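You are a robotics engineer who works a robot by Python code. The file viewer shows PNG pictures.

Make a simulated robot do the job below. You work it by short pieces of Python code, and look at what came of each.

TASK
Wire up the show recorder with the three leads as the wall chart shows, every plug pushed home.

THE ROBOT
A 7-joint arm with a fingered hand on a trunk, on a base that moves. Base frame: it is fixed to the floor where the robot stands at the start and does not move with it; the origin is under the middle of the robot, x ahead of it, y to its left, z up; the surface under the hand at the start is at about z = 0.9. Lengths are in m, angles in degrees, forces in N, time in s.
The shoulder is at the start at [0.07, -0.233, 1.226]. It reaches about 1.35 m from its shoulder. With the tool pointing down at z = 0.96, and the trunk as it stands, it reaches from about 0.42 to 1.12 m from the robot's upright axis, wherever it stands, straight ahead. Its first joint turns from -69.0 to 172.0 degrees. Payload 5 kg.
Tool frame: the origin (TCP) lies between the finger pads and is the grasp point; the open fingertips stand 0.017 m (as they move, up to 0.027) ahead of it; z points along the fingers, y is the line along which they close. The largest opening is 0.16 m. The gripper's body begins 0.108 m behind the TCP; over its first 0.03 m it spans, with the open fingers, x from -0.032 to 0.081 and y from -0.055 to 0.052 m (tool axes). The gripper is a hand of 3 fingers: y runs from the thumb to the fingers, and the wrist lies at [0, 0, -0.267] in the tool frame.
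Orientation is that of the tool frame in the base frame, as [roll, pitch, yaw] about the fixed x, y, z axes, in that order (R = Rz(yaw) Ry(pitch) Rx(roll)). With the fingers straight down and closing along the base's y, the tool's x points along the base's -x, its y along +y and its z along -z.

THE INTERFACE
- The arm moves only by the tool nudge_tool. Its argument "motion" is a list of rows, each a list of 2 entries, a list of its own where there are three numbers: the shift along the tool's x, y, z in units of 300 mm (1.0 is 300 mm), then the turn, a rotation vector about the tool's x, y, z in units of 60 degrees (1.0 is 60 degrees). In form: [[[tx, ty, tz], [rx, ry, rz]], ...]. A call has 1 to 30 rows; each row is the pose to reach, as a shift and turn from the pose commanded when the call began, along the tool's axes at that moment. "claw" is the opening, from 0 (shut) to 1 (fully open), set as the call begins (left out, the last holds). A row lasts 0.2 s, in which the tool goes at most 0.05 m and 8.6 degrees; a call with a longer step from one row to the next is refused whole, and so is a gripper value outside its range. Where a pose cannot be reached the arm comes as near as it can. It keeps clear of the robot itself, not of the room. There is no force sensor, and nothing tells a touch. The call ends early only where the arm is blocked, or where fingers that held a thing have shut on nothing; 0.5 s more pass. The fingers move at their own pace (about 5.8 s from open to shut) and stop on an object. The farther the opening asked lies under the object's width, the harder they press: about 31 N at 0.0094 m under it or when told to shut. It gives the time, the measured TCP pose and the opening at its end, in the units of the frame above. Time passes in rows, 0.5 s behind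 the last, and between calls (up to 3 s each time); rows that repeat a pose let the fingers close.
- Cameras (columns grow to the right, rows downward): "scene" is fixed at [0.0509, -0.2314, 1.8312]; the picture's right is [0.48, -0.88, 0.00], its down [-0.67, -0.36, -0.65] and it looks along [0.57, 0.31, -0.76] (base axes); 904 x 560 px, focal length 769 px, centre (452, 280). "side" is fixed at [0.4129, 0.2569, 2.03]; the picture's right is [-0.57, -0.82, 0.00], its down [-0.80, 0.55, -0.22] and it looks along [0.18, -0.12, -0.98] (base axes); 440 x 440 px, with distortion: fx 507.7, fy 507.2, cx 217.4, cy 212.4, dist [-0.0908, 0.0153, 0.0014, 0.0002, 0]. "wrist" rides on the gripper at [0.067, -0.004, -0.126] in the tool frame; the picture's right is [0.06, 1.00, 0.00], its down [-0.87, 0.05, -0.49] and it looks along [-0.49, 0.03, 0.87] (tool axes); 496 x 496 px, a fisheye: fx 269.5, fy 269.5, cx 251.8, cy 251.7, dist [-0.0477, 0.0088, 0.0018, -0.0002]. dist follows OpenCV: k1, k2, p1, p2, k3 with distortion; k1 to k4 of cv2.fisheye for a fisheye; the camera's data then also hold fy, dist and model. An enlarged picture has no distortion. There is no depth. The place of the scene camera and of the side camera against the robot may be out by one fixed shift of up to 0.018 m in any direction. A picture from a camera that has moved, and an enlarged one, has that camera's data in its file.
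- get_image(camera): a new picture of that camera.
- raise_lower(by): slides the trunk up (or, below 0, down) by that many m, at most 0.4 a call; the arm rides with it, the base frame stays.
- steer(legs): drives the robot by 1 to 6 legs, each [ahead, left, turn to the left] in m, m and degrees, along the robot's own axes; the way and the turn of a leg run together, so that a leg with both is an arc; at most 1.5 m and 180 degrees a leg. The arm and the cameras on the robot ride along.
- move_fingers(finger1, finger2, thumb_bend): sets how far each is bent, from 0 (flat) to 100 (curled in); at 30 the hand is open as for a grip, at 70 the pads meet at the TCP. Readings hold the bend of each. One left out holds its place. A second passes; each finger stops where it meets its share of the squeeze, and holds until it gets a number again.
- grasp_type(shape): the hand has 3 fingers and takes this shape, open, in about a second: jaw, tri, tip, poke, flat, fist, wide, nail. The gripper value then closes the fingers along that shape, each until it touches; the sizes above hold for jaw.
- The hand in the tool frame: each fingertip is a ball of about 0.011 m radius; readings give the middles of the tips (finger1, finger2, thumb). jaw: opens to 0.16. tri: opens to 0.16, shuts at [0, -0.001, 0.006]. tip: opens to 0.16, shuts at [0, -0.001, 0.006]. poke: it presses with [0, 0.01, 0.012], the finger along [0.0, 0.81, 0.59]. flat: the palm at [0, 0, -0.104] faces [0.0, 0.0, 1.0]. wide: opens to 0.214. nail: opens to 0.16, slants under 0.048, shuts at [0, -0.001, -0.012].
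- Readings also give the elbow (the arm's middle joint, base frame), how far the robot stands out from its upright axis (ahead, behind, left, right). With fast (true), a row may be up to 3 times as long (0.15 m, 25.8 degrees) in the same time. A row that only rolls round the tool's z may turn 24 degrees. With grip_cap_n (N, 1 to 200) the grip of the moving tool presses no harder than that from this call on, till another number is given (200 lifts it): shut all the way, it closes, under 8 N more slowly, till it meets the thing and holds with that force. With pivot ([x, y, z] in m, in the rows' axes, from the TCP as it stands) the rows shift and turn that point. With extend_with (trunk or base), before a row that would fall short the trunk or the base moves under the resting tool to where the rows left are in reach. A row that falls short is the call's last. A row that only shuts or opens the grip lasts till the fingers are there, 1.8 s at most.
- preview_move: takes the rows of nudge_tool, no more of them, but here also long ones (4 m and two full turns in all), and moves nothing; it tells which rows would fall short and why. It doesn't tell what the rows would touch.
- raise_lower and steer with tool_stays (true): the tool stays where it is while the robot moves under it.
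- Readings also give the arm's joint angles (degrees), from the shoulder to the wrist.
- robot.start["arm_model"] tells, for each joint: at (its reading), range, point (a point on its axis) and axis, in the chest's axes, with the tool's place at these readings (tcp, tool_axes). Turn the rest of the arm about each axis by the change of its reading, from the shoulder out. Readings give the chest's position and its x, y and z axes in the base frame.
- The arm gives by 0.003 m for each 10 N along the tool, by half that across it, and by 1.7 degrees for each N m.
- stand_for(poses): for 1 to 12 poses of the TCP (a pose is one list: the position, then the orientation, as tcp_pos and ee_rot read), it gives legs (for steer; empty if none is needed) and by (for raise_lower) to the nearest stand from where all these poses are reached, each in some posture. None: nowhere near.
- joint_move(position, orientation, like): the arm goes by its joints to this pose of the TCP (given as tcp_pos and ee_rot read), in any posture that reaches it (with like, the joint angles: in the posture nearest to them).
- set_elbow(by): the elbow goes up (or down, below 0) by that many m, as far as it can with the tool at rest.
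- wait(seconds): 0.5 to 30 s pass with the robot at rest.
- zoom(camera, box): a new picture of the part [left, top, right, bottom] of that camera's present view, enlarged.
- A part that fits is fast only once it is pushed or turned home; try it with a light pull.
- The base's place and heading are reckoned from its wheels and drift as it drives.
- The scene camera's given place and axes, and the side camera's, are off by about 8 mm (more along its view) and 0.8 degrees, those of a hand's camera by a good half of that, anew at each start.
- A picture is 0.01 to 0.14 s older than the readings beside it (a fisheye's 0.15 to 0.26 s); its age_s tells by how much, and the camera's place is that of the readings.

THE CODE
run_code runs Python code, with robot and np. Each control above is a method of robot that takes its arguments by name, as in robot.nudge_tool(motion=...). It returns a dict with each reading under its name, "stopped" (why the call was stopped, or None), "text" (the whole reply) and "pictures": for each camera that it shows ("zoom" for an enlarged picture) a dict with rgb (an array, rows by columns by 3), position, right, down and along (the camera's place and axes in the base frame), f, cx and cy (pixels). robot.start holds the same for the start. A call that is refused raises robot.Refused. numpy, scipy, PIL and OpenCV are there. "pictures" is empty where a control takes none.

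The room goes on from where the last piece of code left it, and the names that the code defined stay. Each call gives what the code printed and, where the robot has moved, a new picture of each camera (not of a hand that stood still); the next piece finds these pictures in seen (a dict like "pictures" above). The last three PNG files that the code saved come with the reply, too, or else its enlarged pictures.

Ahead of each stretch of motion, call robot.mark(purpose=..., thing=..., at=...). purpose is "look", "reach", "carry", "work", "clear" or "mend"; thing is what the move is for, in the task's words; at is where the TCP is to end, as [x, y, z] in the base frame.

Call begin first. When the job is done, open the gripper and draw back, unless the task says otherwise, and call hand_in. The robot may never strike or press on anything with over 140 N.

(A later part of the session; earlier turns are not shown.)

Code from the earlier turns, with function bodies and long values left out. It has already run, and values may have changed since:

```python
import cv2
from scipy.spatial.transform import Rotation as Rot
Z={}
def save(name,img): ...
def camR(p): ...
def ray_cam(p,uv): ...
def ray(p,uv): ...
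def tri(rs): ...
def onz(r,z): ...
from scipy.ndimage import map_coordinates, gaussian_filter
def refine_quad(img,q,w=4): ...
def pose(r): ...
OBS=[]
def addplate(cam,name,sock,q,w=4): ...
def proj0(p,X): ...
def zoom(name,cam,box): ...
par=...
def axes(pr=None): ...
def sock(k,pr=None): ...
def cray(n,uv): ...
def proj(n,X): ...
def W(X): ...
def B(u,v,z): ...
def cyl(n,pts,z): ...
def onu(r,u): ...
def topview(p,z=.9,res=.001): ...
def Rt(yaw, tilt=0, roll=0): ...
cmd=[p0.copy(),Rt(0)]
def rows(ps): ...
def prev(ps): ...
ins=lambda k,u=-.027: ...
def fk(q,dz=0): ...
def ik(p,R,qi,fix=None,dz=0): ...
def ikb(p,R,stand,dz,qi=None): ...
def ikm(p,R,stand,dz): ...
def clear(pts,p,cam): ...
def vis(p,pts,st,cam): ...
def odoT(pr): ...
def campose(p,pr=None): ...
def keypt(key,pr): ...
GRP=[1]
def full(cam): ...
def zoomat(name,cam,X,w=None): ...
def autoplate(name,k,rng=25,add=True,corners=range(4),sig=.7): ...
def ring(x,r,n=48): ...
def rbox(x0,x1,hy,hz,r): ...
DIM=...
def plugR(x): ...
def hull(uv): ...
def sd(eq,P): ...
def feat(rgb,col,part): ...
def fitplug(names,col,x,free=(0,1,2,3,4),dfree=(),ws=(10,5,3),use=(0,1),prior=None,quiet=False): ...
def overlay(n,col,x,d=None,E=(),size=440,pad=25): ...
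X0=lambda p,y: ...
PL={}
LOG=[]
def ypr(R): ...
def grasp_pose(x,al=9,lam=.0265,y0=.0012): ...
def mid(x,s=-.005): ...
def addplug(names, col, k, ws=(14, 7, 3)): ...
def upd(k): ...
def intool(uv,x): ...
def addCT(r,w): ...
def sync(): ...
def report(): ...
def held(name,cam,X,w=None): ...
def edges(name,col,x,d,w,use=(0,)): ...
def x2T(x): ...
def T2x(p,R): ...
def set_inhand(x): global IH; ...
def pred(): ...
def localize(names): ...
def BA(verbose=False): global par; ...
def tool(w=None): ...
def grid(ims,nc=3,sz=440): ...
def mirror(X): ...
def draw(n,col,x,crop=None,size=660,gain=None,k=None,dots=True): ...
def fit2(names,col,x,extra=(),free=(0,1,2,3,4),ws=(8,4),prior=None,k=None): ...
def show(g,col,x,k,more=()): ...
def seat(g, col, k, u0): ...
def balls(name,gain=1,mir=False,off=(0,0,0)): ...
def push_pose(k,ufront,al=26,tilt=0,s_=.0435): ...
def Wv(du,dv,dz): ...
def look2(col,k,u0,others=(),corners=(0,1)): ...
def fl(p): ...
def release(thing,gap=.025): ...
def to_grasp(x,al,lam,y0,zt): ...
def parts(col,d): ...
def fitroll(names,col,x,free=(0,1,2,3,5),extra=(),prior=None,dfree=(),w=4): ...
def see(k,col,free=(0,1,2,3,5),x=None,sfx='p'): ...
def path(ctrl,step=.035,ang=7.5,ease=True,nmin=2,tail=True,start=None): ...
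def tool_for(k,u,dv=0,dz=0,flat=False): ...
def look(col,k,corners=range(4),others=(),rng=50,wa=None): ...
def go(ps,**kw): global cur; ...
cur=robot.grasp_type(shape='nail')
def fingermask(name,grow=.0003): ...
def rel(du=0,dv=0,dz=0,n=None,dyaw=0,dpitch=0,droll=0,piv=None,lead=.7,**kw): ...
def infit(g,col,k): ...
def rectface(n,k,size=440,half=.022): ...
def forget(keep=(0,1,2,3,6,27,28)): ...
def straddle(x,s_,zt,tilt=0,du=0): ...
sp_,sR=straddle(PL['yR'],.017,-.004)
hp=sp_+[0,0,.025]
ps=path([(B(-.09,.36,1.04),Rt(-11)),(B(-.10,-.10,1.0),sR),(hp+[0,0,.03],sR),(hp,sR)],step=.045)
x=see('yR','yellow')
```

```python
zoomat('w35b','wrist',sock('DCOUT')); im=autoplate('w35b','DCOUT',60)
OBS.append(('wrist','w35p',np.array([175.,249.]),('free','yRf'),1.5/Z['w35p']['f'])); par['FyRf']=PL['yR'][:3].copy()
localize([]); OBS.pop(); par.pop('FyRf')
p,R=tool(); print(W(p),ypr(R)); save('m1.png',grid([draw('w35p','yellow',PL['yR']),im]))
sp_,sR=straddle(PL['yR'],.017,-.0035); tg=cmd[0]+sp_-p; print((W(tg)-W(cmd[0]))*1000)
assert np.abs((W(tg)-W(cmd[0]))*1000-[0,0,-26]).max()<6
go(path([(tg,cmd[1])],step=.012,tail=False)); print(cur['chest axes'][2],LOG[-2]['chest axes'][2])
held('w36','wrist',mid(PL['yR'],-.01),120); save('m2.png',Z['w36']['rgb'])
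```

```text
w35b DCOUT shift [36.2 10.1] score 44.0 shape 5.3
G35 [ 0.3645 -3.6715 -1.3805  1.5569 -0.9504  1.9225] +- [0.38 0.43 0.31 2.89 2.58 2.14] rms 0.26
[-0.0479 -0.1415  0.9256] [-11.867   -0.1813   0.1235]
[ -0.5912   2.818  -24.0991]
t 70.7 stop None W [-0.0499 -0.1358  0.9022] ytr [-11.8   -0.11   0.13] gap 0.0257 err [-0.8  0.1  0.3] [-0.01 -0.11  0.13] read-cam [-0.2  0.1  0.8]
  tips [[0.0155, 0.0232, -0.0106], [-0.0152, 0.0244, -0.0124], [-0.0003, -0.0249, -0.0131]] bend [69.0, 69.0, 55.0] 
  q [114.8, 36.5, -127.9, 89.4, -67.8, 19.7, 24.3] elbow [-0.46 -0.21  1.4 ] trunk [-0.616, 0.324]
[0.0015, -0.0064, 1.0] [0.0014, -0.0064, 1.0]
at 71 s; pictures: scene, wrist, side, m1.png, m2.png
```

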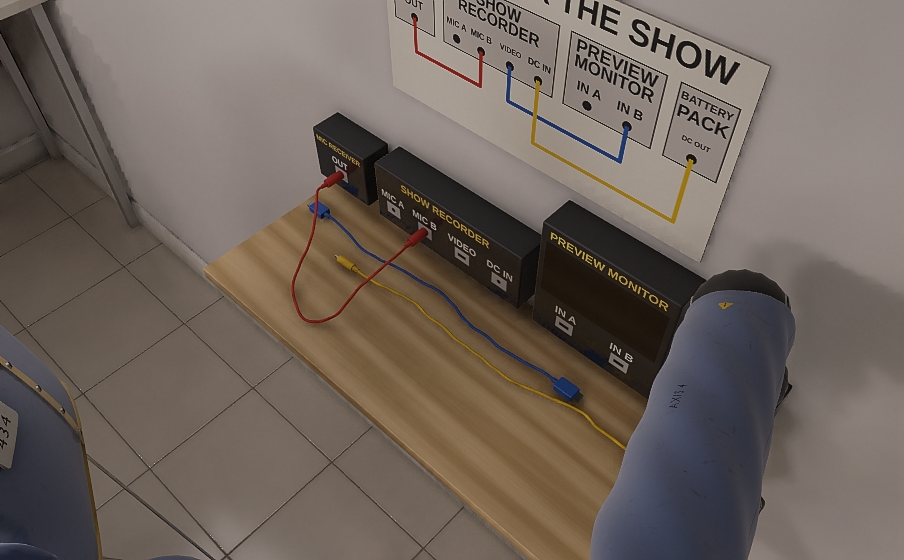

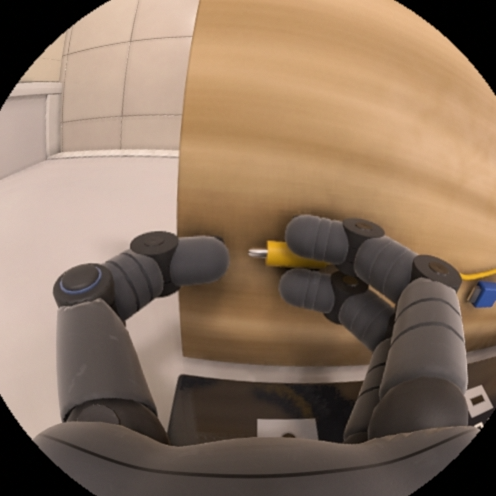

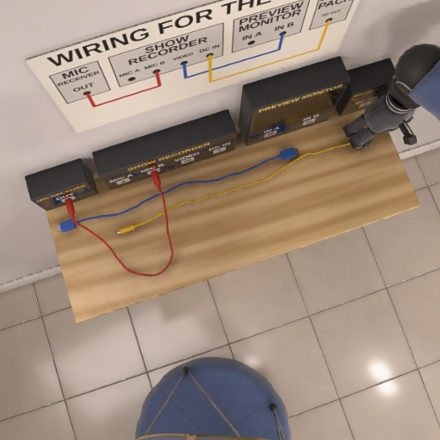

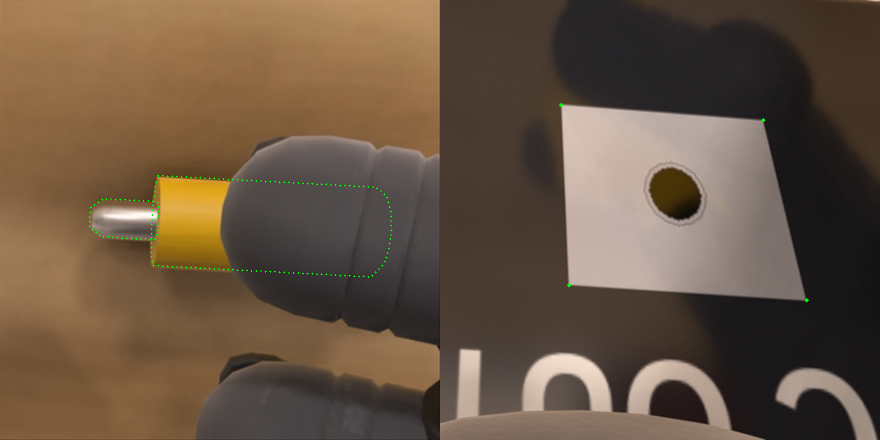

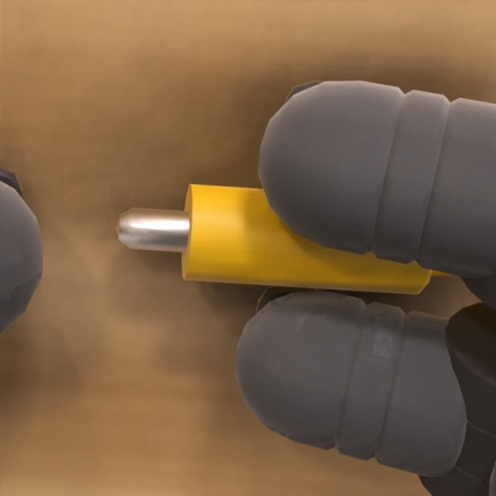

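```python
c=[cmd[0].copy(),cmd[1].copy()]
robot.mark(purpose='work',thing='slide yellow plug out from under the battery pack',at=fl(c[0]+Wv(-55,4,0)))
ps=path([(c[0]+Wv(-55,4,0),c[1])],step=.011,tail=False); ps+=[(c[0]+Wv(-55,4,z),c[1]) for z in(4,12,18,20)]
go(ps)
PL['yR'][:3]+=Wv(-54,4,0)
held('w37','wrist',mid(PL['yR'],-.01),120); held('d37','side',mid(PL['yR'],-.01)); save('m1.png',grid([draw('w37','yellow',PL['yR']),draw('d37','yellow',PL['yR'])]))
```

```text
t 73.7 stop None W [-0.106  -0.1314  0.9217] ytr [-11.84  -0.02   0.18] gap 0.0257 err [-2.   0.5 -0.2] [-0.05 -0.02  0.18] read-cam [-0.8 -0.4 -0.2]
  tips [[0.0152, 0.023, -0.0122], [-0.0152, 0.0244, -0.0124], [-0.0003, -0.0249, -0.0131]] bend [69.0, 69.0, 55.0] 
  q [118.3, 41.8, -127.7, 97.9, -69.5, 17.9, 26.5] elbow [-0.51 -0.23  1.41] trunk [-0.616, 0.324]
at 74 s; pictures: scene, wrist, side, m1.png
```

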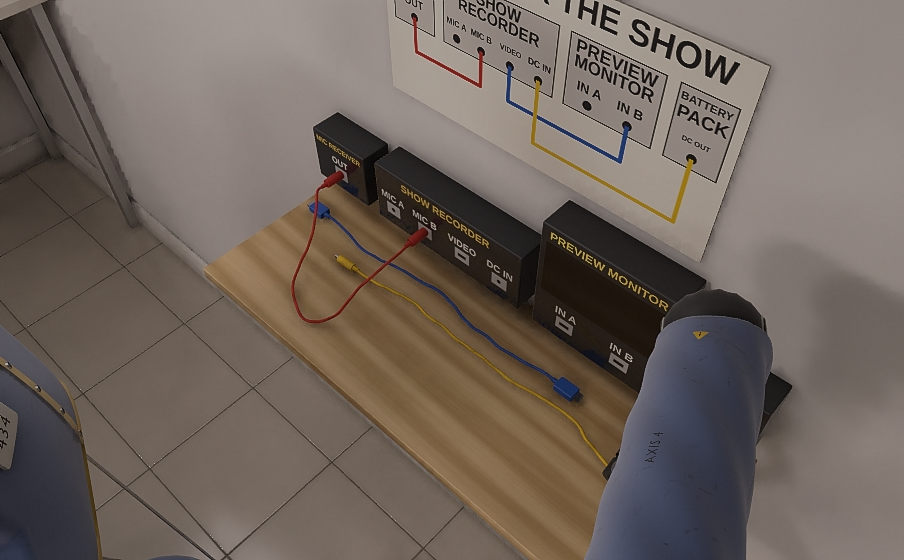

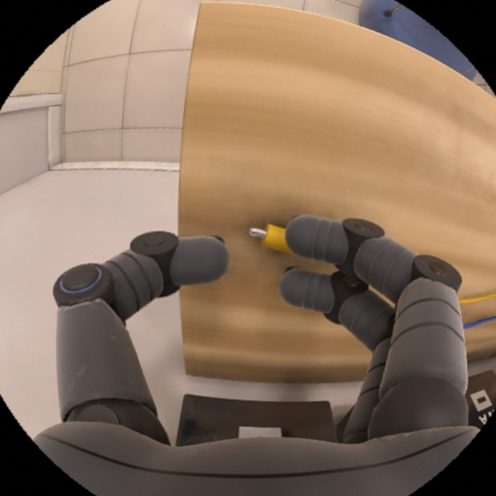

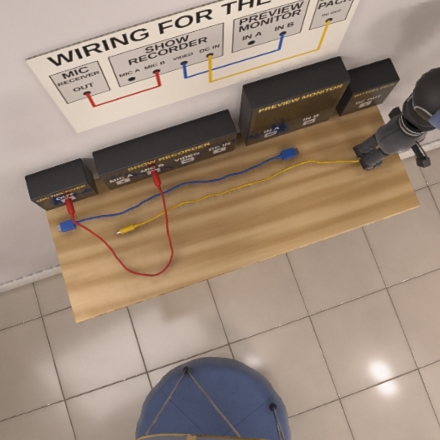

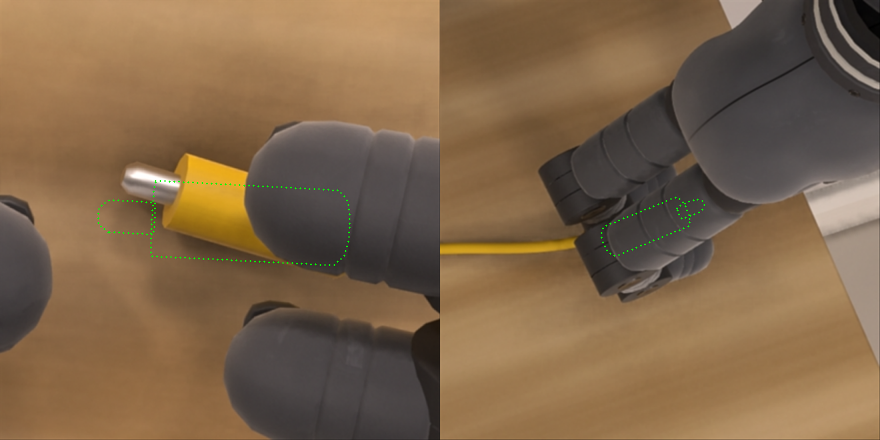

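```python
k_=496/440; F=onz(cray('w37',(176*k_,191*k_)),.905); a=onz(cray('w37',(164*k_,228*k_)),.905); b=onz(cray('w37',(275*k_,261*k_)),.905)
PL['yR']=np.r_[F,np.arctan2(*(a-b)[1::-1]),0,0]; print(W(F),np.degrees(PL['yR'][3]))
gp,gR=grasp_pose(PL['yR'],7,.0275,.001); hp=np.r_[gp[:2],.924]
ps=path([(hp,gR)],ang=8.4); print(len(ps),W(hp),prev(ps))
robot.mark(purpose='reach',thing='yellow lead, right plug',at=fl(np.r_[gp[:2],.902]))
go(ps,claw=.022/.16)
x=see('yR','yellow'); PL['yR']=x; fitroll(['w38p'],'yellow',x,dfree=(1,))
```

```text
[-0.1085 -0.1248  0.905 ] -116.95714062947955
17 [-0.1041 -0.0978  0.924 ] every row is in reach
fingertips at the last pose, as now bent (base frame): [[0.548, -0.241, 0.936], [0.539, -0.269, 0.936], [0.498, -0.239, 0.937]]
t 77.5 stop None W [-0.1047 -0.0972  0.9231] ytr [-109.81    0.2    -0.15] gap 0.0215 err [-0.6  0.6 -0.9] [ 0.14  0.2  -0.15] read-cam [-0.9 -1.8  0.5]
  tips [[0.0148, 0.0221, -0.0116], [-0.0144, 0.0213, -0.0118], [0.0, -0.0224, -0.0133]] bend [70.0, 70.0, 55.0] 
  q [115.0, 42.0, -121.0, 100.0, -73.8, 15.4, 127.3] elbow [-0.5  -0.23  1.39] trunk [-0.616, 0.324]
['w38p'] cost [3.8 3.8 8.2 3.8] 123 W [-0.1065 -0.1256  0.9033] ypr [-116.7    0.    25.8] [0.0065 0.0325 0.0027 0.0095]
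age 0.231 tool [-0.1047 -0.0972  0.9231] front in tool [-0.0284  0.0003  0.0199] alpha 6.9
['w38p'] cost [4.1 4.1 9.5 4.1] 124 W [-0.1065 -0.1262  0.9024] ypr [-116.7    0.    27.5] [0.0065 0.0328 0.0027 0.0095]
at 78 s; pictures: scene, wrist, side, m1.png
```

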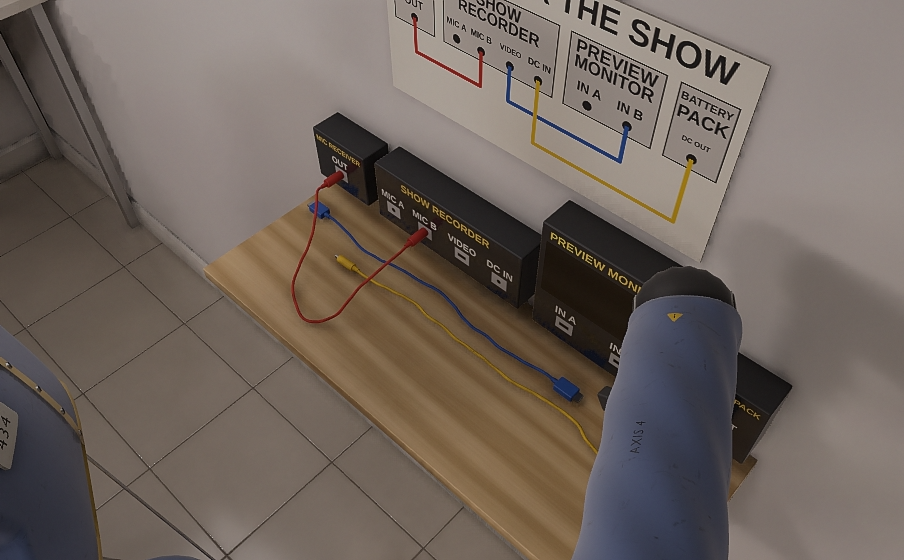

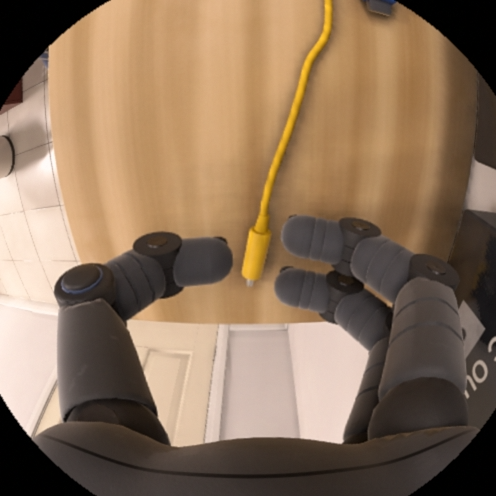

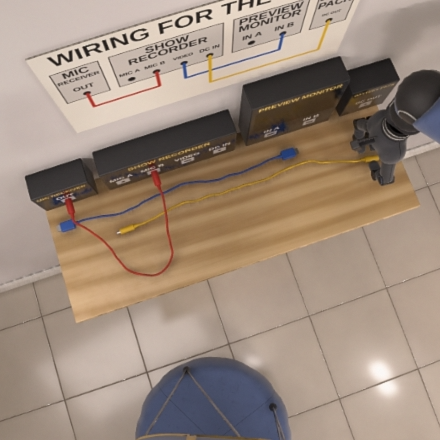

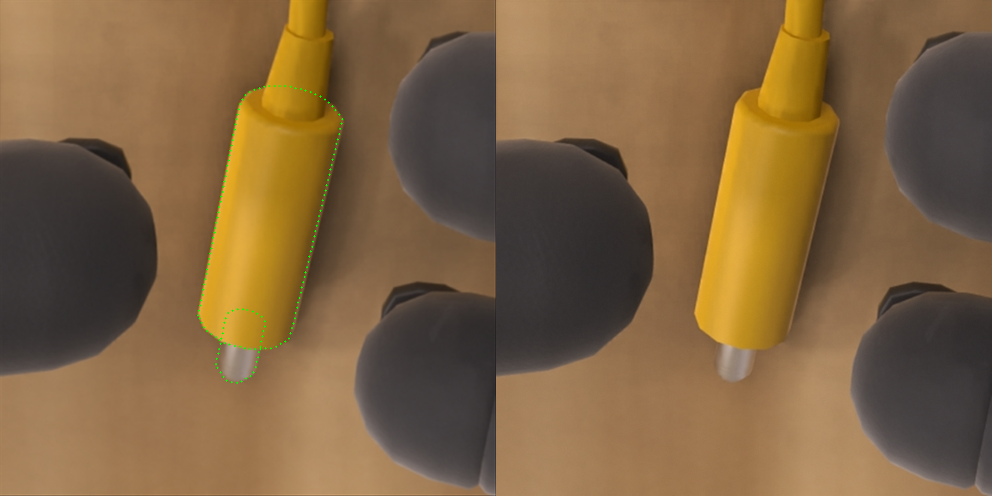

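```python
DIM['yellow'][1]=.0323
def feat(rgb,col,part):
    f=rgb.astype(float)+4; f=np.stack([gaussian_filter(f[...,i],.7) for i in range(3)],-1); r,g,b=f[...,0],f[...,1],f[...,2]
    if part==1: return f
    return {'red':r-1.6*g+.4*b,'yellow':g-.9*b,'blue':b-r}[col][...,None]
x=fitroll(['w38p'],'yellow',x); p,R=tool(); print(R.T@(x[:3]-p))
x[:3]=onz((campose(Z['w38p'])[0],x[:3]-campose(Z['w38p'])[0]),p[2]-.0186)
tg=to_grasp(x,7,.0275,.001,-.0036); print(W(tg[0]))
go(path([tg],step=.012)); PL['yR']=x
x=see('yR','yellow'); PL['yR']=x; print(cur['chest axes'][2],LOG[-2]['chest axes'][2])
tg=to_grasp(x,7,.0275,.001,-.0036); print((W(tg[0])-W(cmd[0]))*1000)
```

```text
['w38p'] cost [ 4.5  4.5  4.5 22.2] 124 W [-0.1064 -0.125   0.9043] ypr [-116.7    0.     2.3] [0.0065 0.0323 0.0027 0.0095]
[-0.0277  0.0004  0.0189]
[-0.1015 -0.0984  0.9018]
t 79.0 stop None W [-0.1015 -0.0985  0.9029] ytr [-109.7     0.2    -0.16] gap 0.0215 err [-0.  -0.1  1.1] [ 0.1   0.2  -0.16] read-cam [-1.1  1.  -0.9]
  tips [[0.0148, 0.0221, -0.0116], [-0.0144, 0.0213, -0.0118], [0.0, -0.0224, -0.0133]] bend [70.0, 70.0, 55.0] 
  q [113.2, 41.8, -121.0, 99.5, -72.7, 14.1, 127.3] elbow [-0.49 -0.24  1.38] trunk [-0.616, 0.324]
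['w39p'] cost [ 3.4  3.4  3.4 19.4] 122 W [-0.1057 -0.1253  0.9062] ypr [-116.6    0.     2.1] [0.0065 0.0323 0.0027 0.0095]
age 0.235 tool [-0.1015 -0.0985  0.9029] front in tool [-0.0271 -0.0022 -0.0031] alpha 6.9
[0.0011, -0.0063, 1.0] [0.0011, -0.0063, 1.0]
[ 0.1016  0.2398 -0.3635]
at 79 s; pictures: scene, wrist, side, m1.png
```

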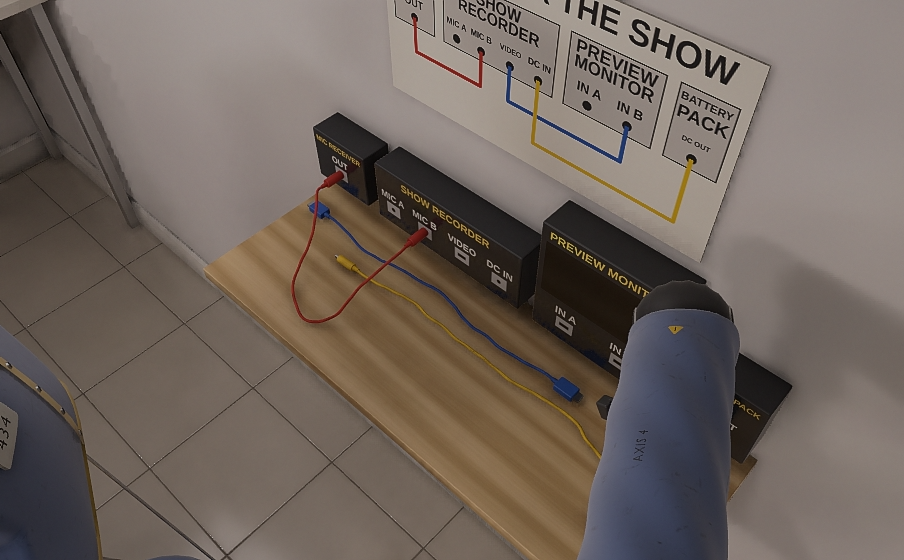

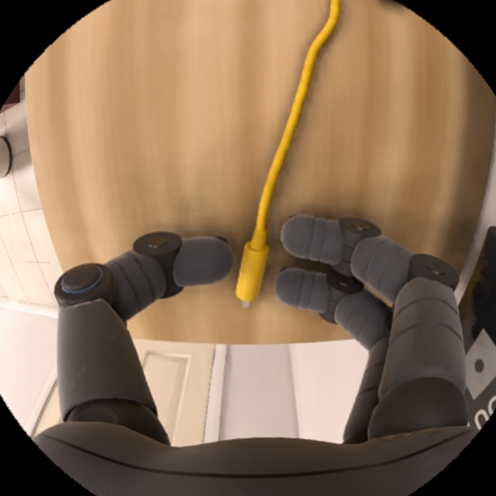

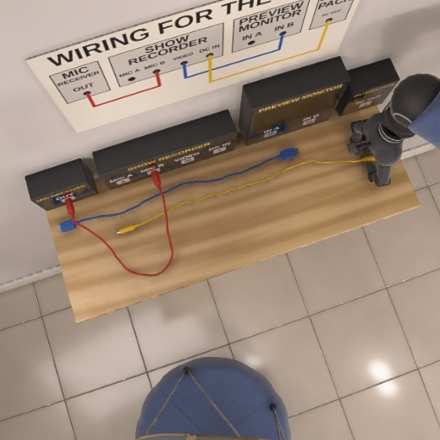

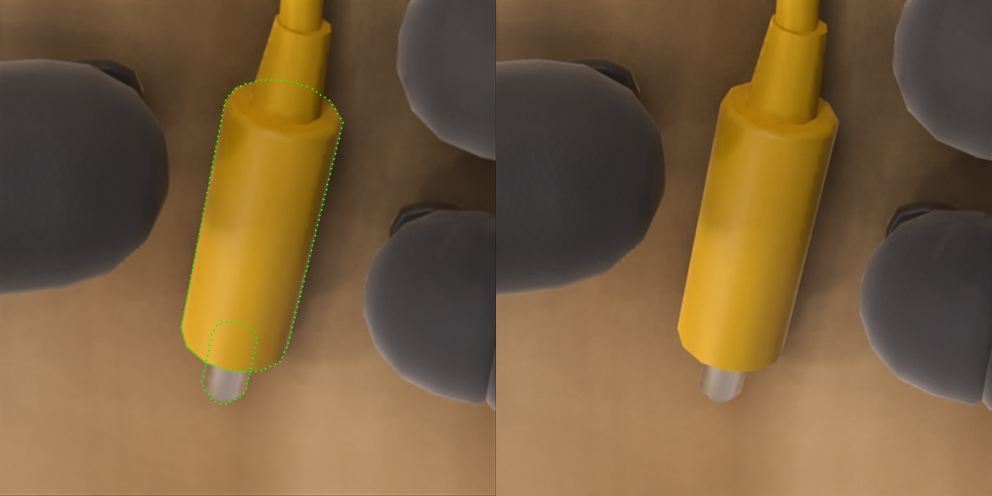

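```python
def pinch_lift(k,col,tg,thing,sk,cap=10):
    go([(tg[0],cmd[1])]*4,claw=0,grip_cap_n=cap)
    x=see(k,col,free=range(6)); set_inhand(x); print(cur['chest axes'][2])
    robot.mark(purpose='carry',thing=thing,at=fl(tool_for(sk,-.02)[0]))
    c0=cmd[0].copy(); go([(c0+[0,0,z],cmd[1]) for z in(.002,.006,.013,.021,.029,.036)])
    x=see(k,col,free=range(6),x=pred()); set_inhand(x); return x
x=pinch_lift('yR','yellow',to_grasp(x,7,.0275,.001,-.0038),'yellow lead plug to battery pack DC OUT','DCOUT')
```

```text
t 81.0 stop None W [-0.1015 -0.0988  0.9018] ytr [-109.82    0.13   -0.31] gap 0.0036 err [-0.1 -0.7  0.5] [-0.02  0.13 -0.31] read-cam [-0.8  1.  -0.4]
  tips [[0.0154, 0.0112, -0.0113], [-0.0153, 0.0115, -0.0118], [0.0004, -0.0147, -0.0124]] bend [74.0, 74.0, 59.0] 
  q [113.1, 41.8, -121.0, 99.4, -72.7, 14.0, 127.2] elbow [-0.49 -0.24  1.38] trunk [-0.616, 0.324]
['w40p'] cost [1. 1. 1. 1.] 50 W [-0.1067 -0.126   0.9063] ypr [-116.3   -0.3   33.5] [0.0065 0.0323 0.0027 0.0095]
age 0.24 tool [-0.1015 -0.0988  0.9018] front in tool [-0.0276 -0.0032 -0.0045] alpha 6.5
in hand [-0.0276 -0.0032 -0.0045] [-6.5 -0.5 33.8]
[0.0011, -0.0063, 1.0]
t 82.5 stop None W [-0.1011 -0.0957  0.937 ] ytr [-109.7     0.05   -0.17] gap 0.0037 err [ 0.2  2.4 -0.3] [ 0.1   0.05 -0.17] read-cam [-1.7 -1.9  0.5]
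  tips [[0.0154, 0.0112, -0.0113], [-0.0153, 0.0115, -0.0118], [0.0004, -0.0147, -0.0124]] bend [74.0, 74.0, 59.0] 
  q [115.8, 41.7, -120.6, 99.6, -74.5, 16.2, 127.1] elbow [-0.5  -0.23  1.4 ] trunk [-0.616, 0.324]
['w41p'] cost [5.6 5.5 5.5 5.6] 55 W [-0.1064 -0.1249  0.9393] ypr [-115.4    1.3    5.1] [0.0065 0.0323 0.0027 0.0095]
age 0.245 tool [-0.1011 -0.0957  0.937 ] front in tool [-0.0295 -0.0032 -0.0022] alpha 5.7
in hand [-0.0295 -0.0032 -0.0022] [-5.7  1.2  5.3]
at 83 s; pictures: scene, wrist, side, m1.png
```

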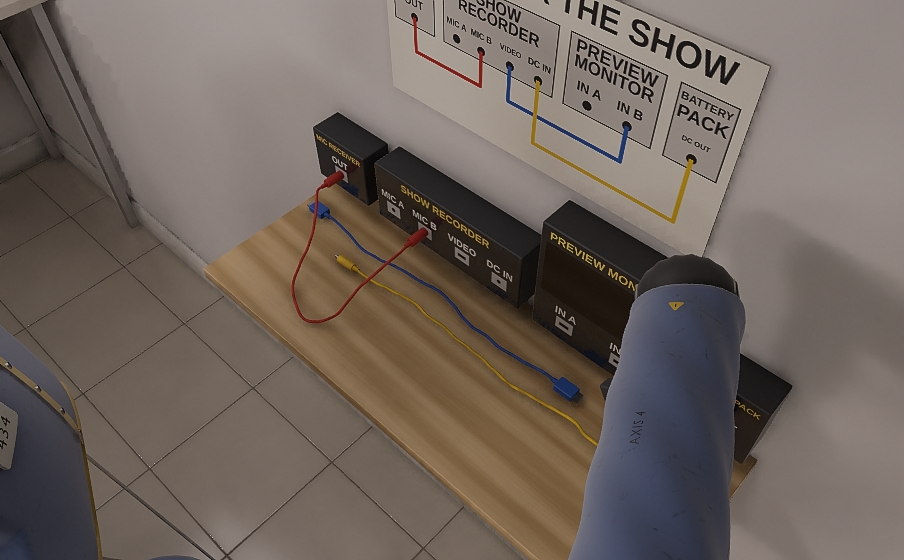

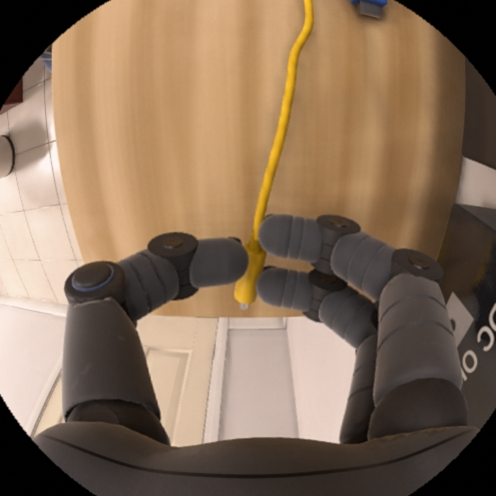

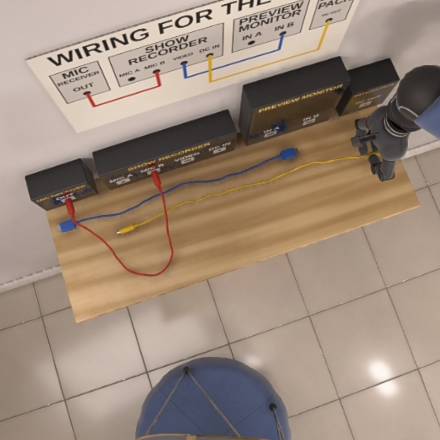

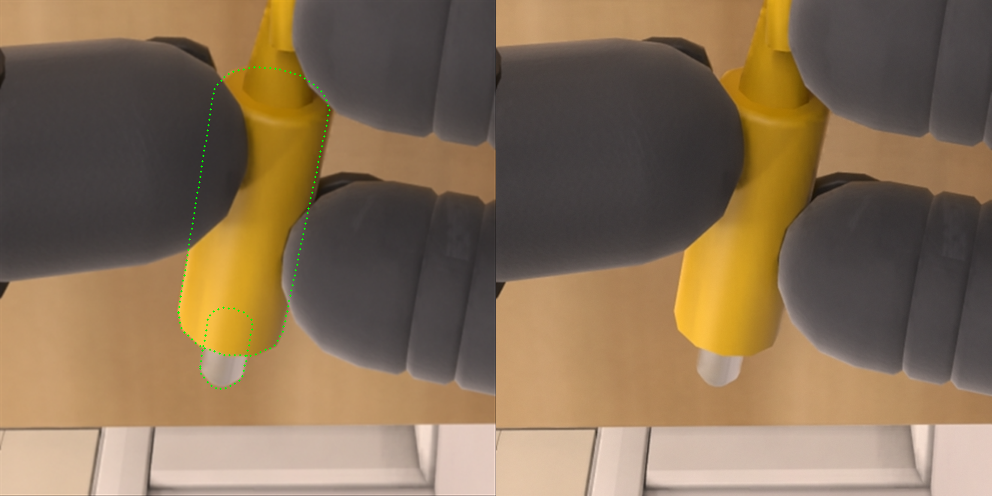

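```python
IH=(np.array([-.028,-.003,-.004]),IH[1])
ps=path([(B(-.16,-.13,.975),Rt(-105)),(B(-.22,-.23,.98),Rt(-85))],step=.025,ang=6,tail=False); print(len(ps),prev(ps))
go(ps)
sd_=full('side'); save('m1.png',topview(sd_,.905))
```

```text
11 every row is in reach
fingertips at the last pose, as now bent (base frame): [[0.384, -0.328, 0.993], [0.388, -0.357, 0.993], [0.36, -0.345, 0.994]]
t 85.1 stop None W [-0.2187 -0.2295  0.981 ] ytr [-85.01   0.24  -0.28] gap 0.0034 err [1.3 0.5 1. ] [-0.01  0.24 -0.28] read-cam [-1.1 -0.9 -0.6]
  tips [[0.0154, 0.0112, -0.0113], [-0.0153, 0.0115, -0.0118], [0.0004, -0.0147, -0.0124]] bend [74.0, 74.0, 60.0] 
  q [125.4, 56.0, -126.7, 102.4, -80.0, 16.5, 88.9] elbow [-0.64 -0.28  1.4 ] trunk [-0.616, 0.324]
at 85 s; pictures: scene, wrist, side, m1.png
```

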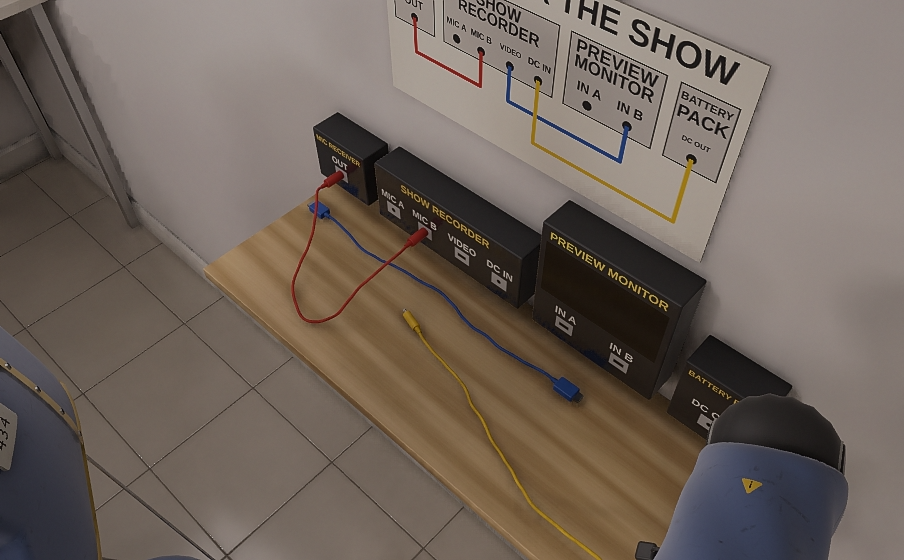

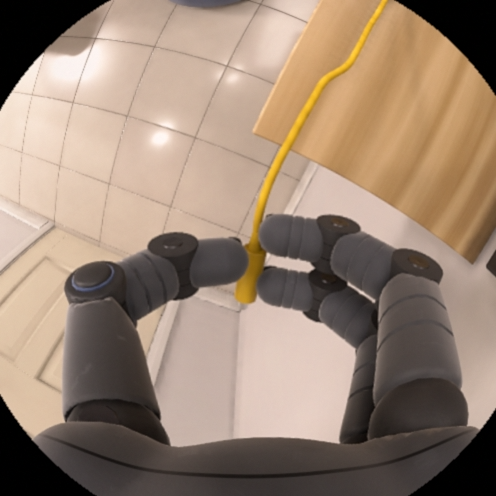

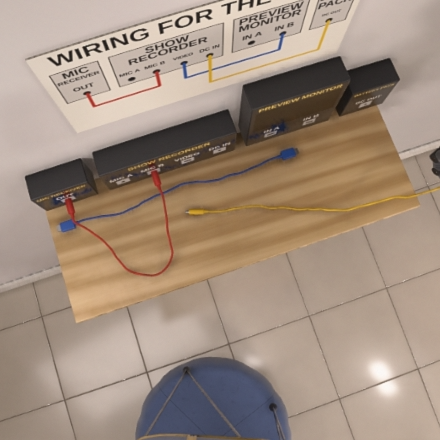

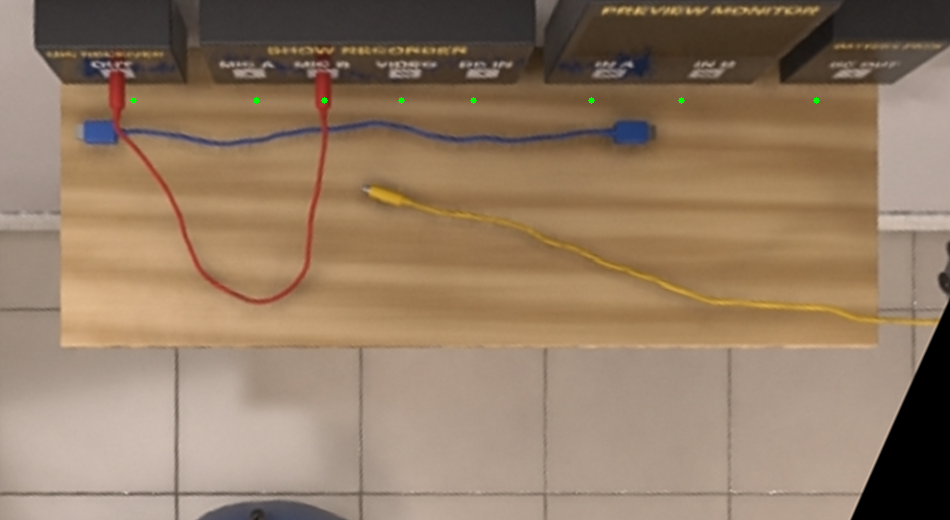

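```python
tp,tR=tool_for('DCOUT',-.024,dv=.003); print(W(tp),ypr(tR))
ps=path([(B(-.12,-.125,tp[2]),Rt(-20)),(tp,tR)],step=.025,ang=7); print(len(ps),prev(ps))
go(ps)
g=look('yellow','DCOUT'); x=infit(g,'yellow','DCOUT')
```

```text
[-0.0522 -0.1137  0.9798] [-9.8748 -1.2435  0.1243]
16 every row is in reach
fingertips at the last pose, as now bent (base frame): [[0.555, -0.263, 0.992], [0.584, -0.267, 0.992], [0.565, -0.291, 0.993]]
t 88.4 stop None W [-0.0528 -0.1134  0.9804] ytr [-10.16  -1.32   0.26] gap 0.0034 err [-0.6  0.4  0.6] [-0.28 -0.07  0.14] read-cam [ 0.7 -0.4 -0.5]
  tips [[0.0154, 0.0112, -0.0113], [-0.0153, 0.0115, -0.0118], [0.0004, -0.0147, -0.0124]] bend [74.0, 74.0, 60.0] 
  q [121.0, 34.6, -128.4, 90.6, -71.4, 25.3, 23.7] elbow [-0.46 -0.19  1.45] trunk [-0.616, 0.324]
w43b DCOUT shift [34.9 16.3] score 50.0 shape 2.2
G43 [-1.5319 -3.5867 -1.2016  0.9988 -1.4384  0.5761] +- [0.5  0.5  0.39 2.73 2.74 2.16] rms 0.09
tool [-0.0534 -0.1175  0.9792] cmd [-0.0522 -0.1137  0.9798] chest [0.0015, -0.0062, 1.0]
yellow W [-0.0255 -0.1179  0.9832] yaw-psi,p,r [-1.2 -0.2  5.3] extra [] sd [ 0.5  0.1  0.5  7.2 31.5]
['w43a'] cost [1.1 1.1 1.1 1.1] 53 W [-0.0257 -0.1179  0.9833] ypr [-16.8  -0.7   3.3] [0.0065 0.0323 0.0027 0.0095]
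in hand [-0.0275 -0.003  -0.0048] [-6.5  0.7  3.2]
   front-sock [-25.7  -1.   -0.3] tip-sock [-16.2  -1.2  -0.4] yaw err -1.2
at 88 s; pictures: scene, wrist, side, m1.png
```

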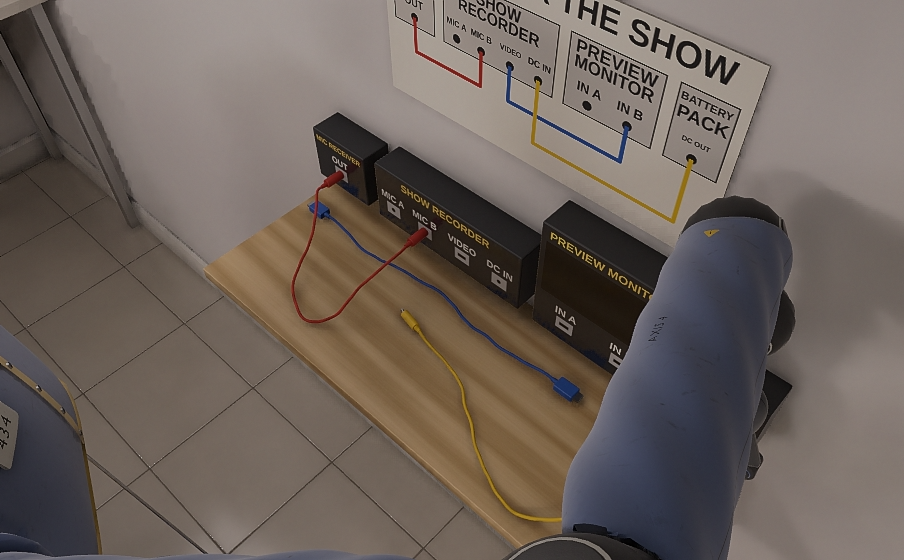

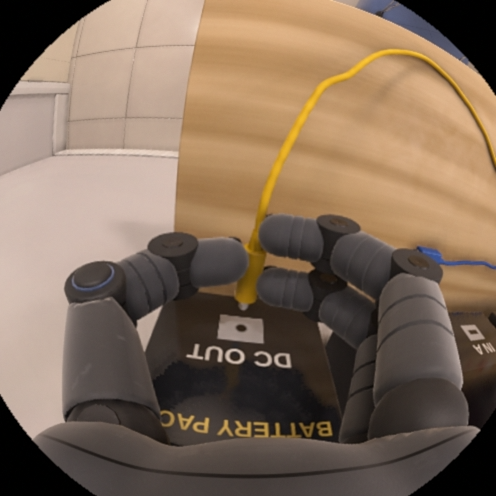

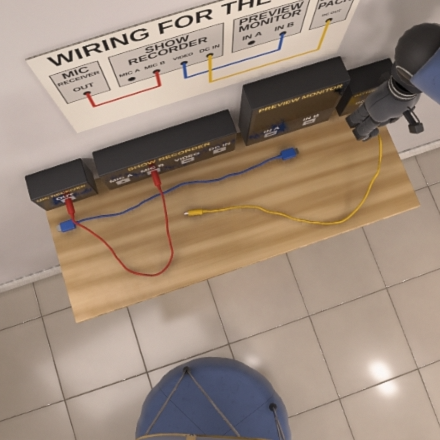

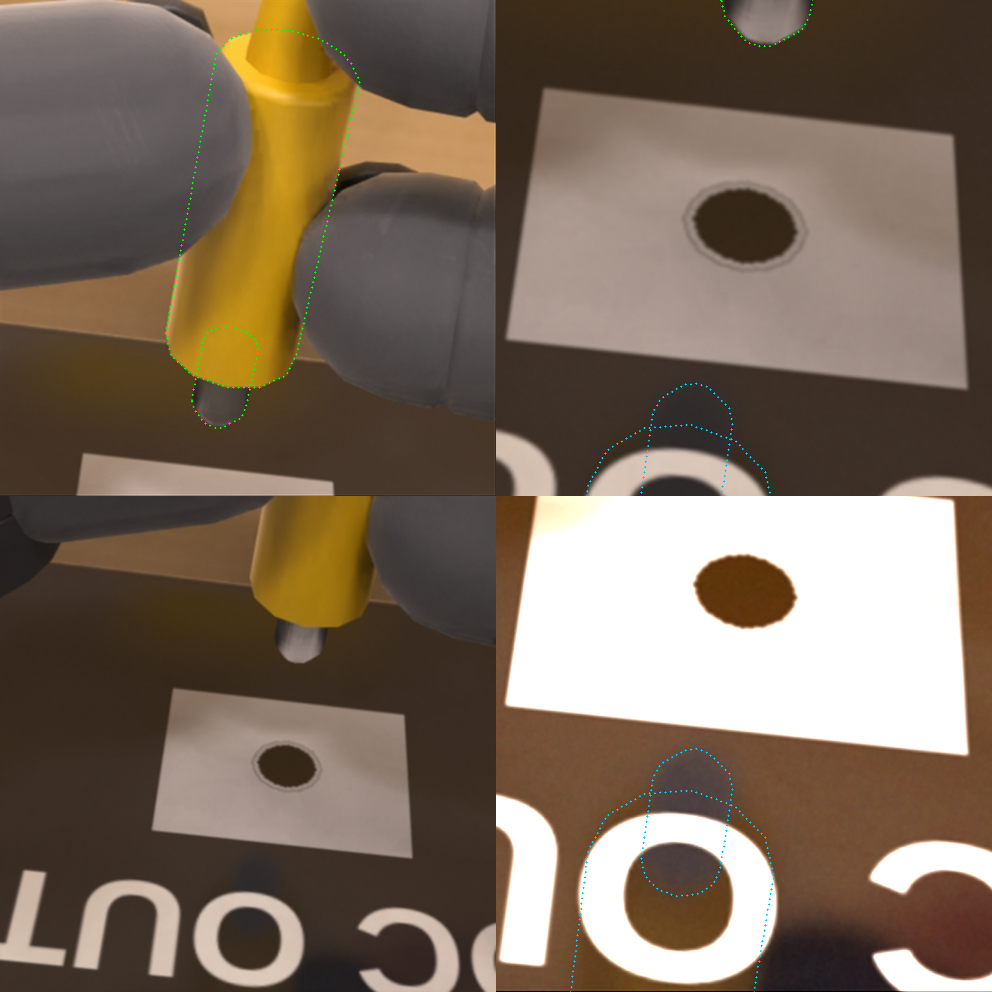

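```python
rel(14.3,.3,0,dpitch=.7,piv=.0095,grip_cap_n=18)
g=look('yellow','DCOUT',corners=(0,1,2)); x=infit(g,'yellow','DCOUT')
```

```text
t 89.8 stop None W [-0.0388 -0.1133  0.9795] ytr [-9.61 -1.01 -0.01] gap 0.0019 err [-1.   0.1  0.1] [ 0.26 -0.46 -0.07] read-cam [1.4 0.1 0.1]
  tips [[0.0146, 0.0097, -0.0107], [-0.0153, 0.0115, -0.0118], [0.0004, -0.0147, -0.0124]] bend [74.0, 74.0, 60.0] 
  q [120.4, 33.4, -128.2, 88.7, -71.2, 25.3, 22.8] elbow [-0.45 -0.18  1.45] trunk [-0.616, 0.324]
w44b DCOUT shift [29.8  6.1] score 42.0 shape 2.4
G44 [-0.076  -2.8918 -1.2947 -0.8194 -1.9905 -0.4211] +- [0.48 0.53 0.42 2.85 3.26 2.3 ] rms 0.46
tool [-0.038  -0.1164  0.9782] cmd [-0.0379 -0.1134  0.9794] chest [0.0015, -0.0062, 1.0]
yellow W [-0.0103 -0.1156  0.9827] yaw-psi,p,r [0.9 0.2 3. ] extra [] sd [ 0.5  0.1  0.5  6.6 29.2]
['w44a'] cost [1.3 1.3 1.3 1.3] 50 W [-0.0103 -0.1156  0.9827] ypr [-14.7   0.3   1.7] [0.0065 0.0323 0.0027 0.0095]
in hand [-0.0275 -0.0021 -0.005 ] [-5.1  1.3  1.9]
   front-sock [-10.3   1.3  -0.9] tip-sock [-0.8  1.4 -0.8] yaw err 0.9
at 90 s; pictures: scene, wrist, side, m1.png
```

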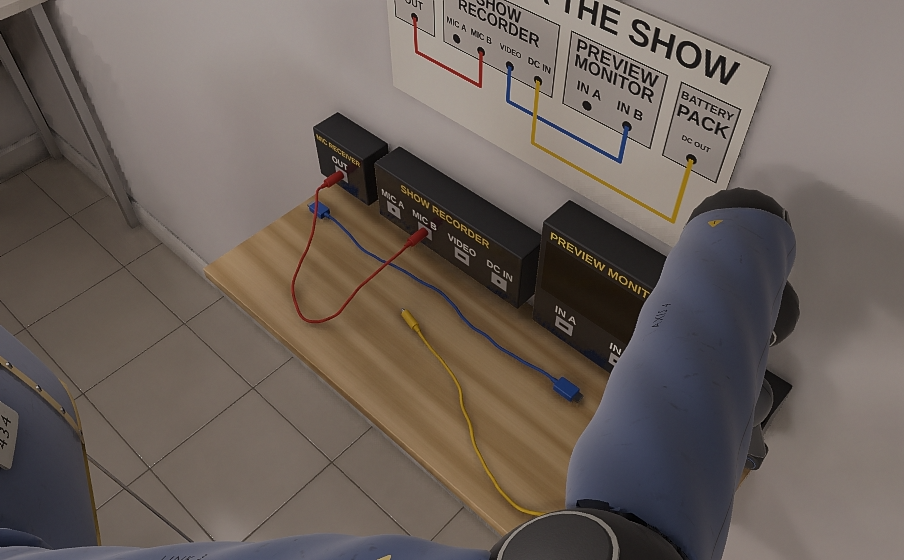

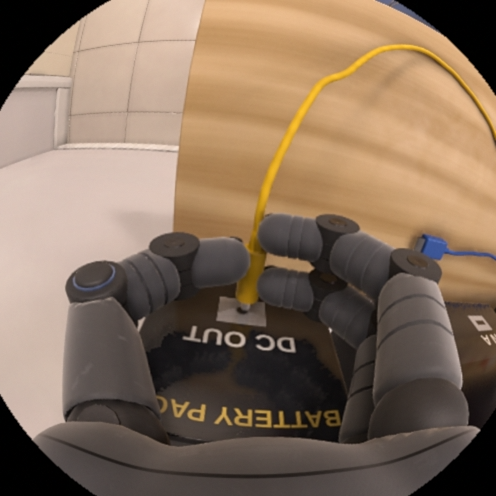

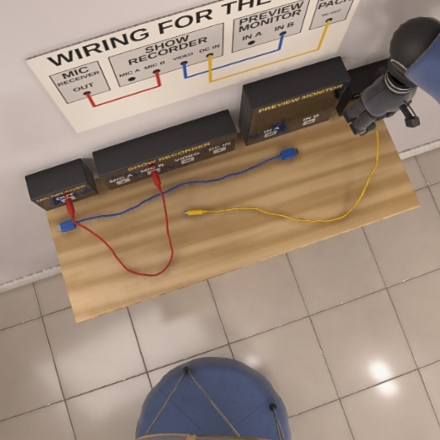

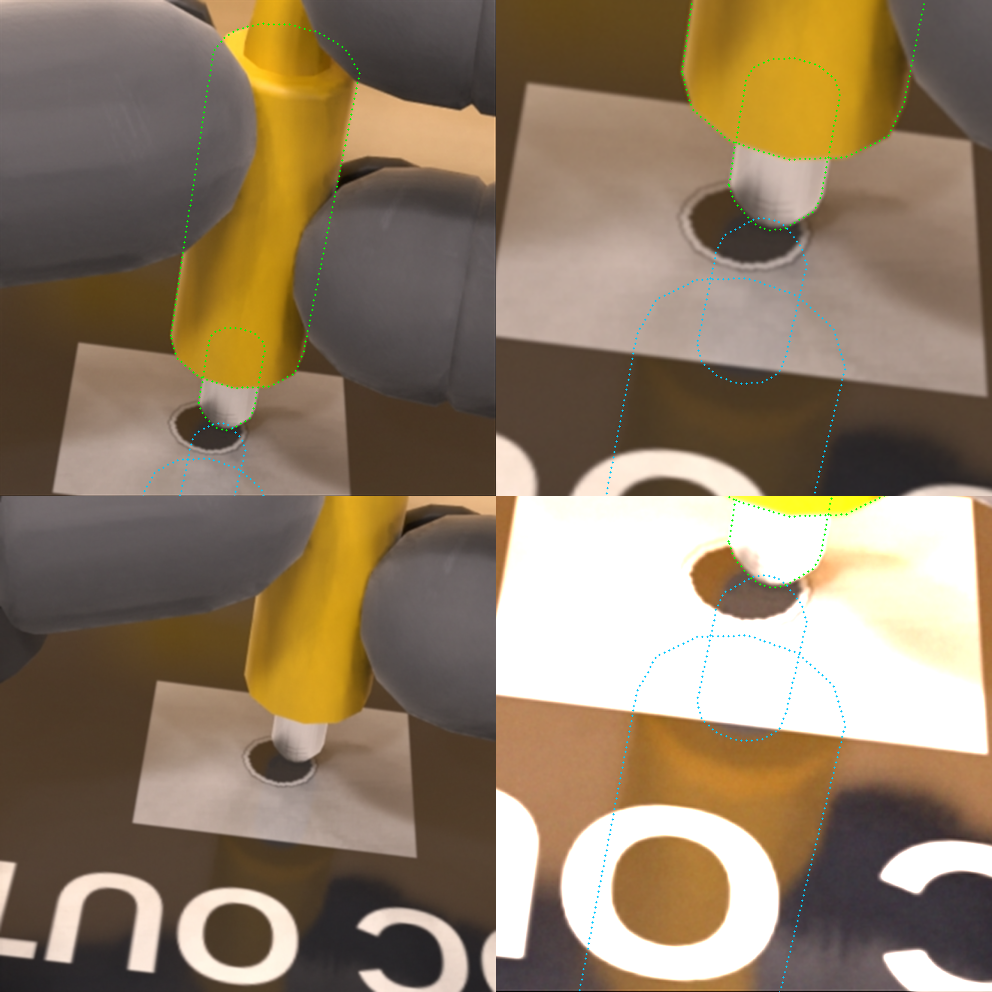

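```python
def insert(du,dv,dz,dyaw=0,piv=0,step=2.5,**kw):
    off=cmd[1]@(IH[0]+IH[1][:,0]*piv); Q=Rot.from_euler('z',dyaw,degrees=True).as_matrix(); b=cmd[0]+off-Q@off+Wv(0,dv,dz)
    us=[0,.3,1.3]+list(np.linspace(3,du-.2,max(2,int(np.ceil((du-3)/step))+1)))+[du]
    go([(b+Wv(u,0,0),Q@cmd[1]) for u in us],**kw)
robot.mark(purpose='work',thing='push yellow plug home into DC OUT',at=fl(tool_for('DCOUT',0)[0]))
insert(12.5,-1.4,.3,-.8,.0095)
x=look2('yellow','DCOUT',-.001,['INA'],corners=(1,)); set_inhand(x); save('m2.png',rectface('w%db'%GRP[0],'DCOUT'))
```

```text
t 91.8 stop None W [-0.0301 -0.1137  0.98  ] ytr [-10.55  -0.66   0.31] gap 0.0008 err [-4.7  0.6  0.3] [ 0.13 -0.12  0.26] read-cam [ 1.3 -0.9 -1.2]
  tips [[0.0146, 0.0097, -0.0107], [-0.0149, 0.0121, -0.0107], [0.0004, -0.0147, -0.0124]] bend [74.0, 74.0, 60.0] 
  q [119.7, 32.9, -127.9, 87.0, -71.2, 25.8, 22.9] elbow [-0.45 -0.18  1.45] trunk [-0.616, 0.324]
w45b DCOUT shift [17.9  7.6] score 17.0 shape 6.4
w45INA INA shift [18.5  2.1] score 50.0 shape 1.2
G45 [ 0.0941 -1.7655 -1.5839 -0.0719 -2.595   2.6878] +- [0.49 0.68 0.67 2.85 3.45 1.04] rms 0.9
yellow W [-0.0022 -0.1149  0.9832] yaw-psi,p,r [1.8 0.  0. ] extra [] sd [0.2 0.1 0.2 4.5 4. ]
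   front-sock [-2.2  2.1 -0.4] tip-sock [ 7.3  2.4 -0.4]
tool [-0.0295 -0.1158  0.9784] cmd [-0.0254 -0.1143  0.9797] chest [0.0009, -0.0057, 1.0]
in hand [-0.0273 -0.0014 -0.0051] [-3.   0.7 -0.2]
at 92 s; pictures: scene, wrist, side, m1.png, m2.png
```

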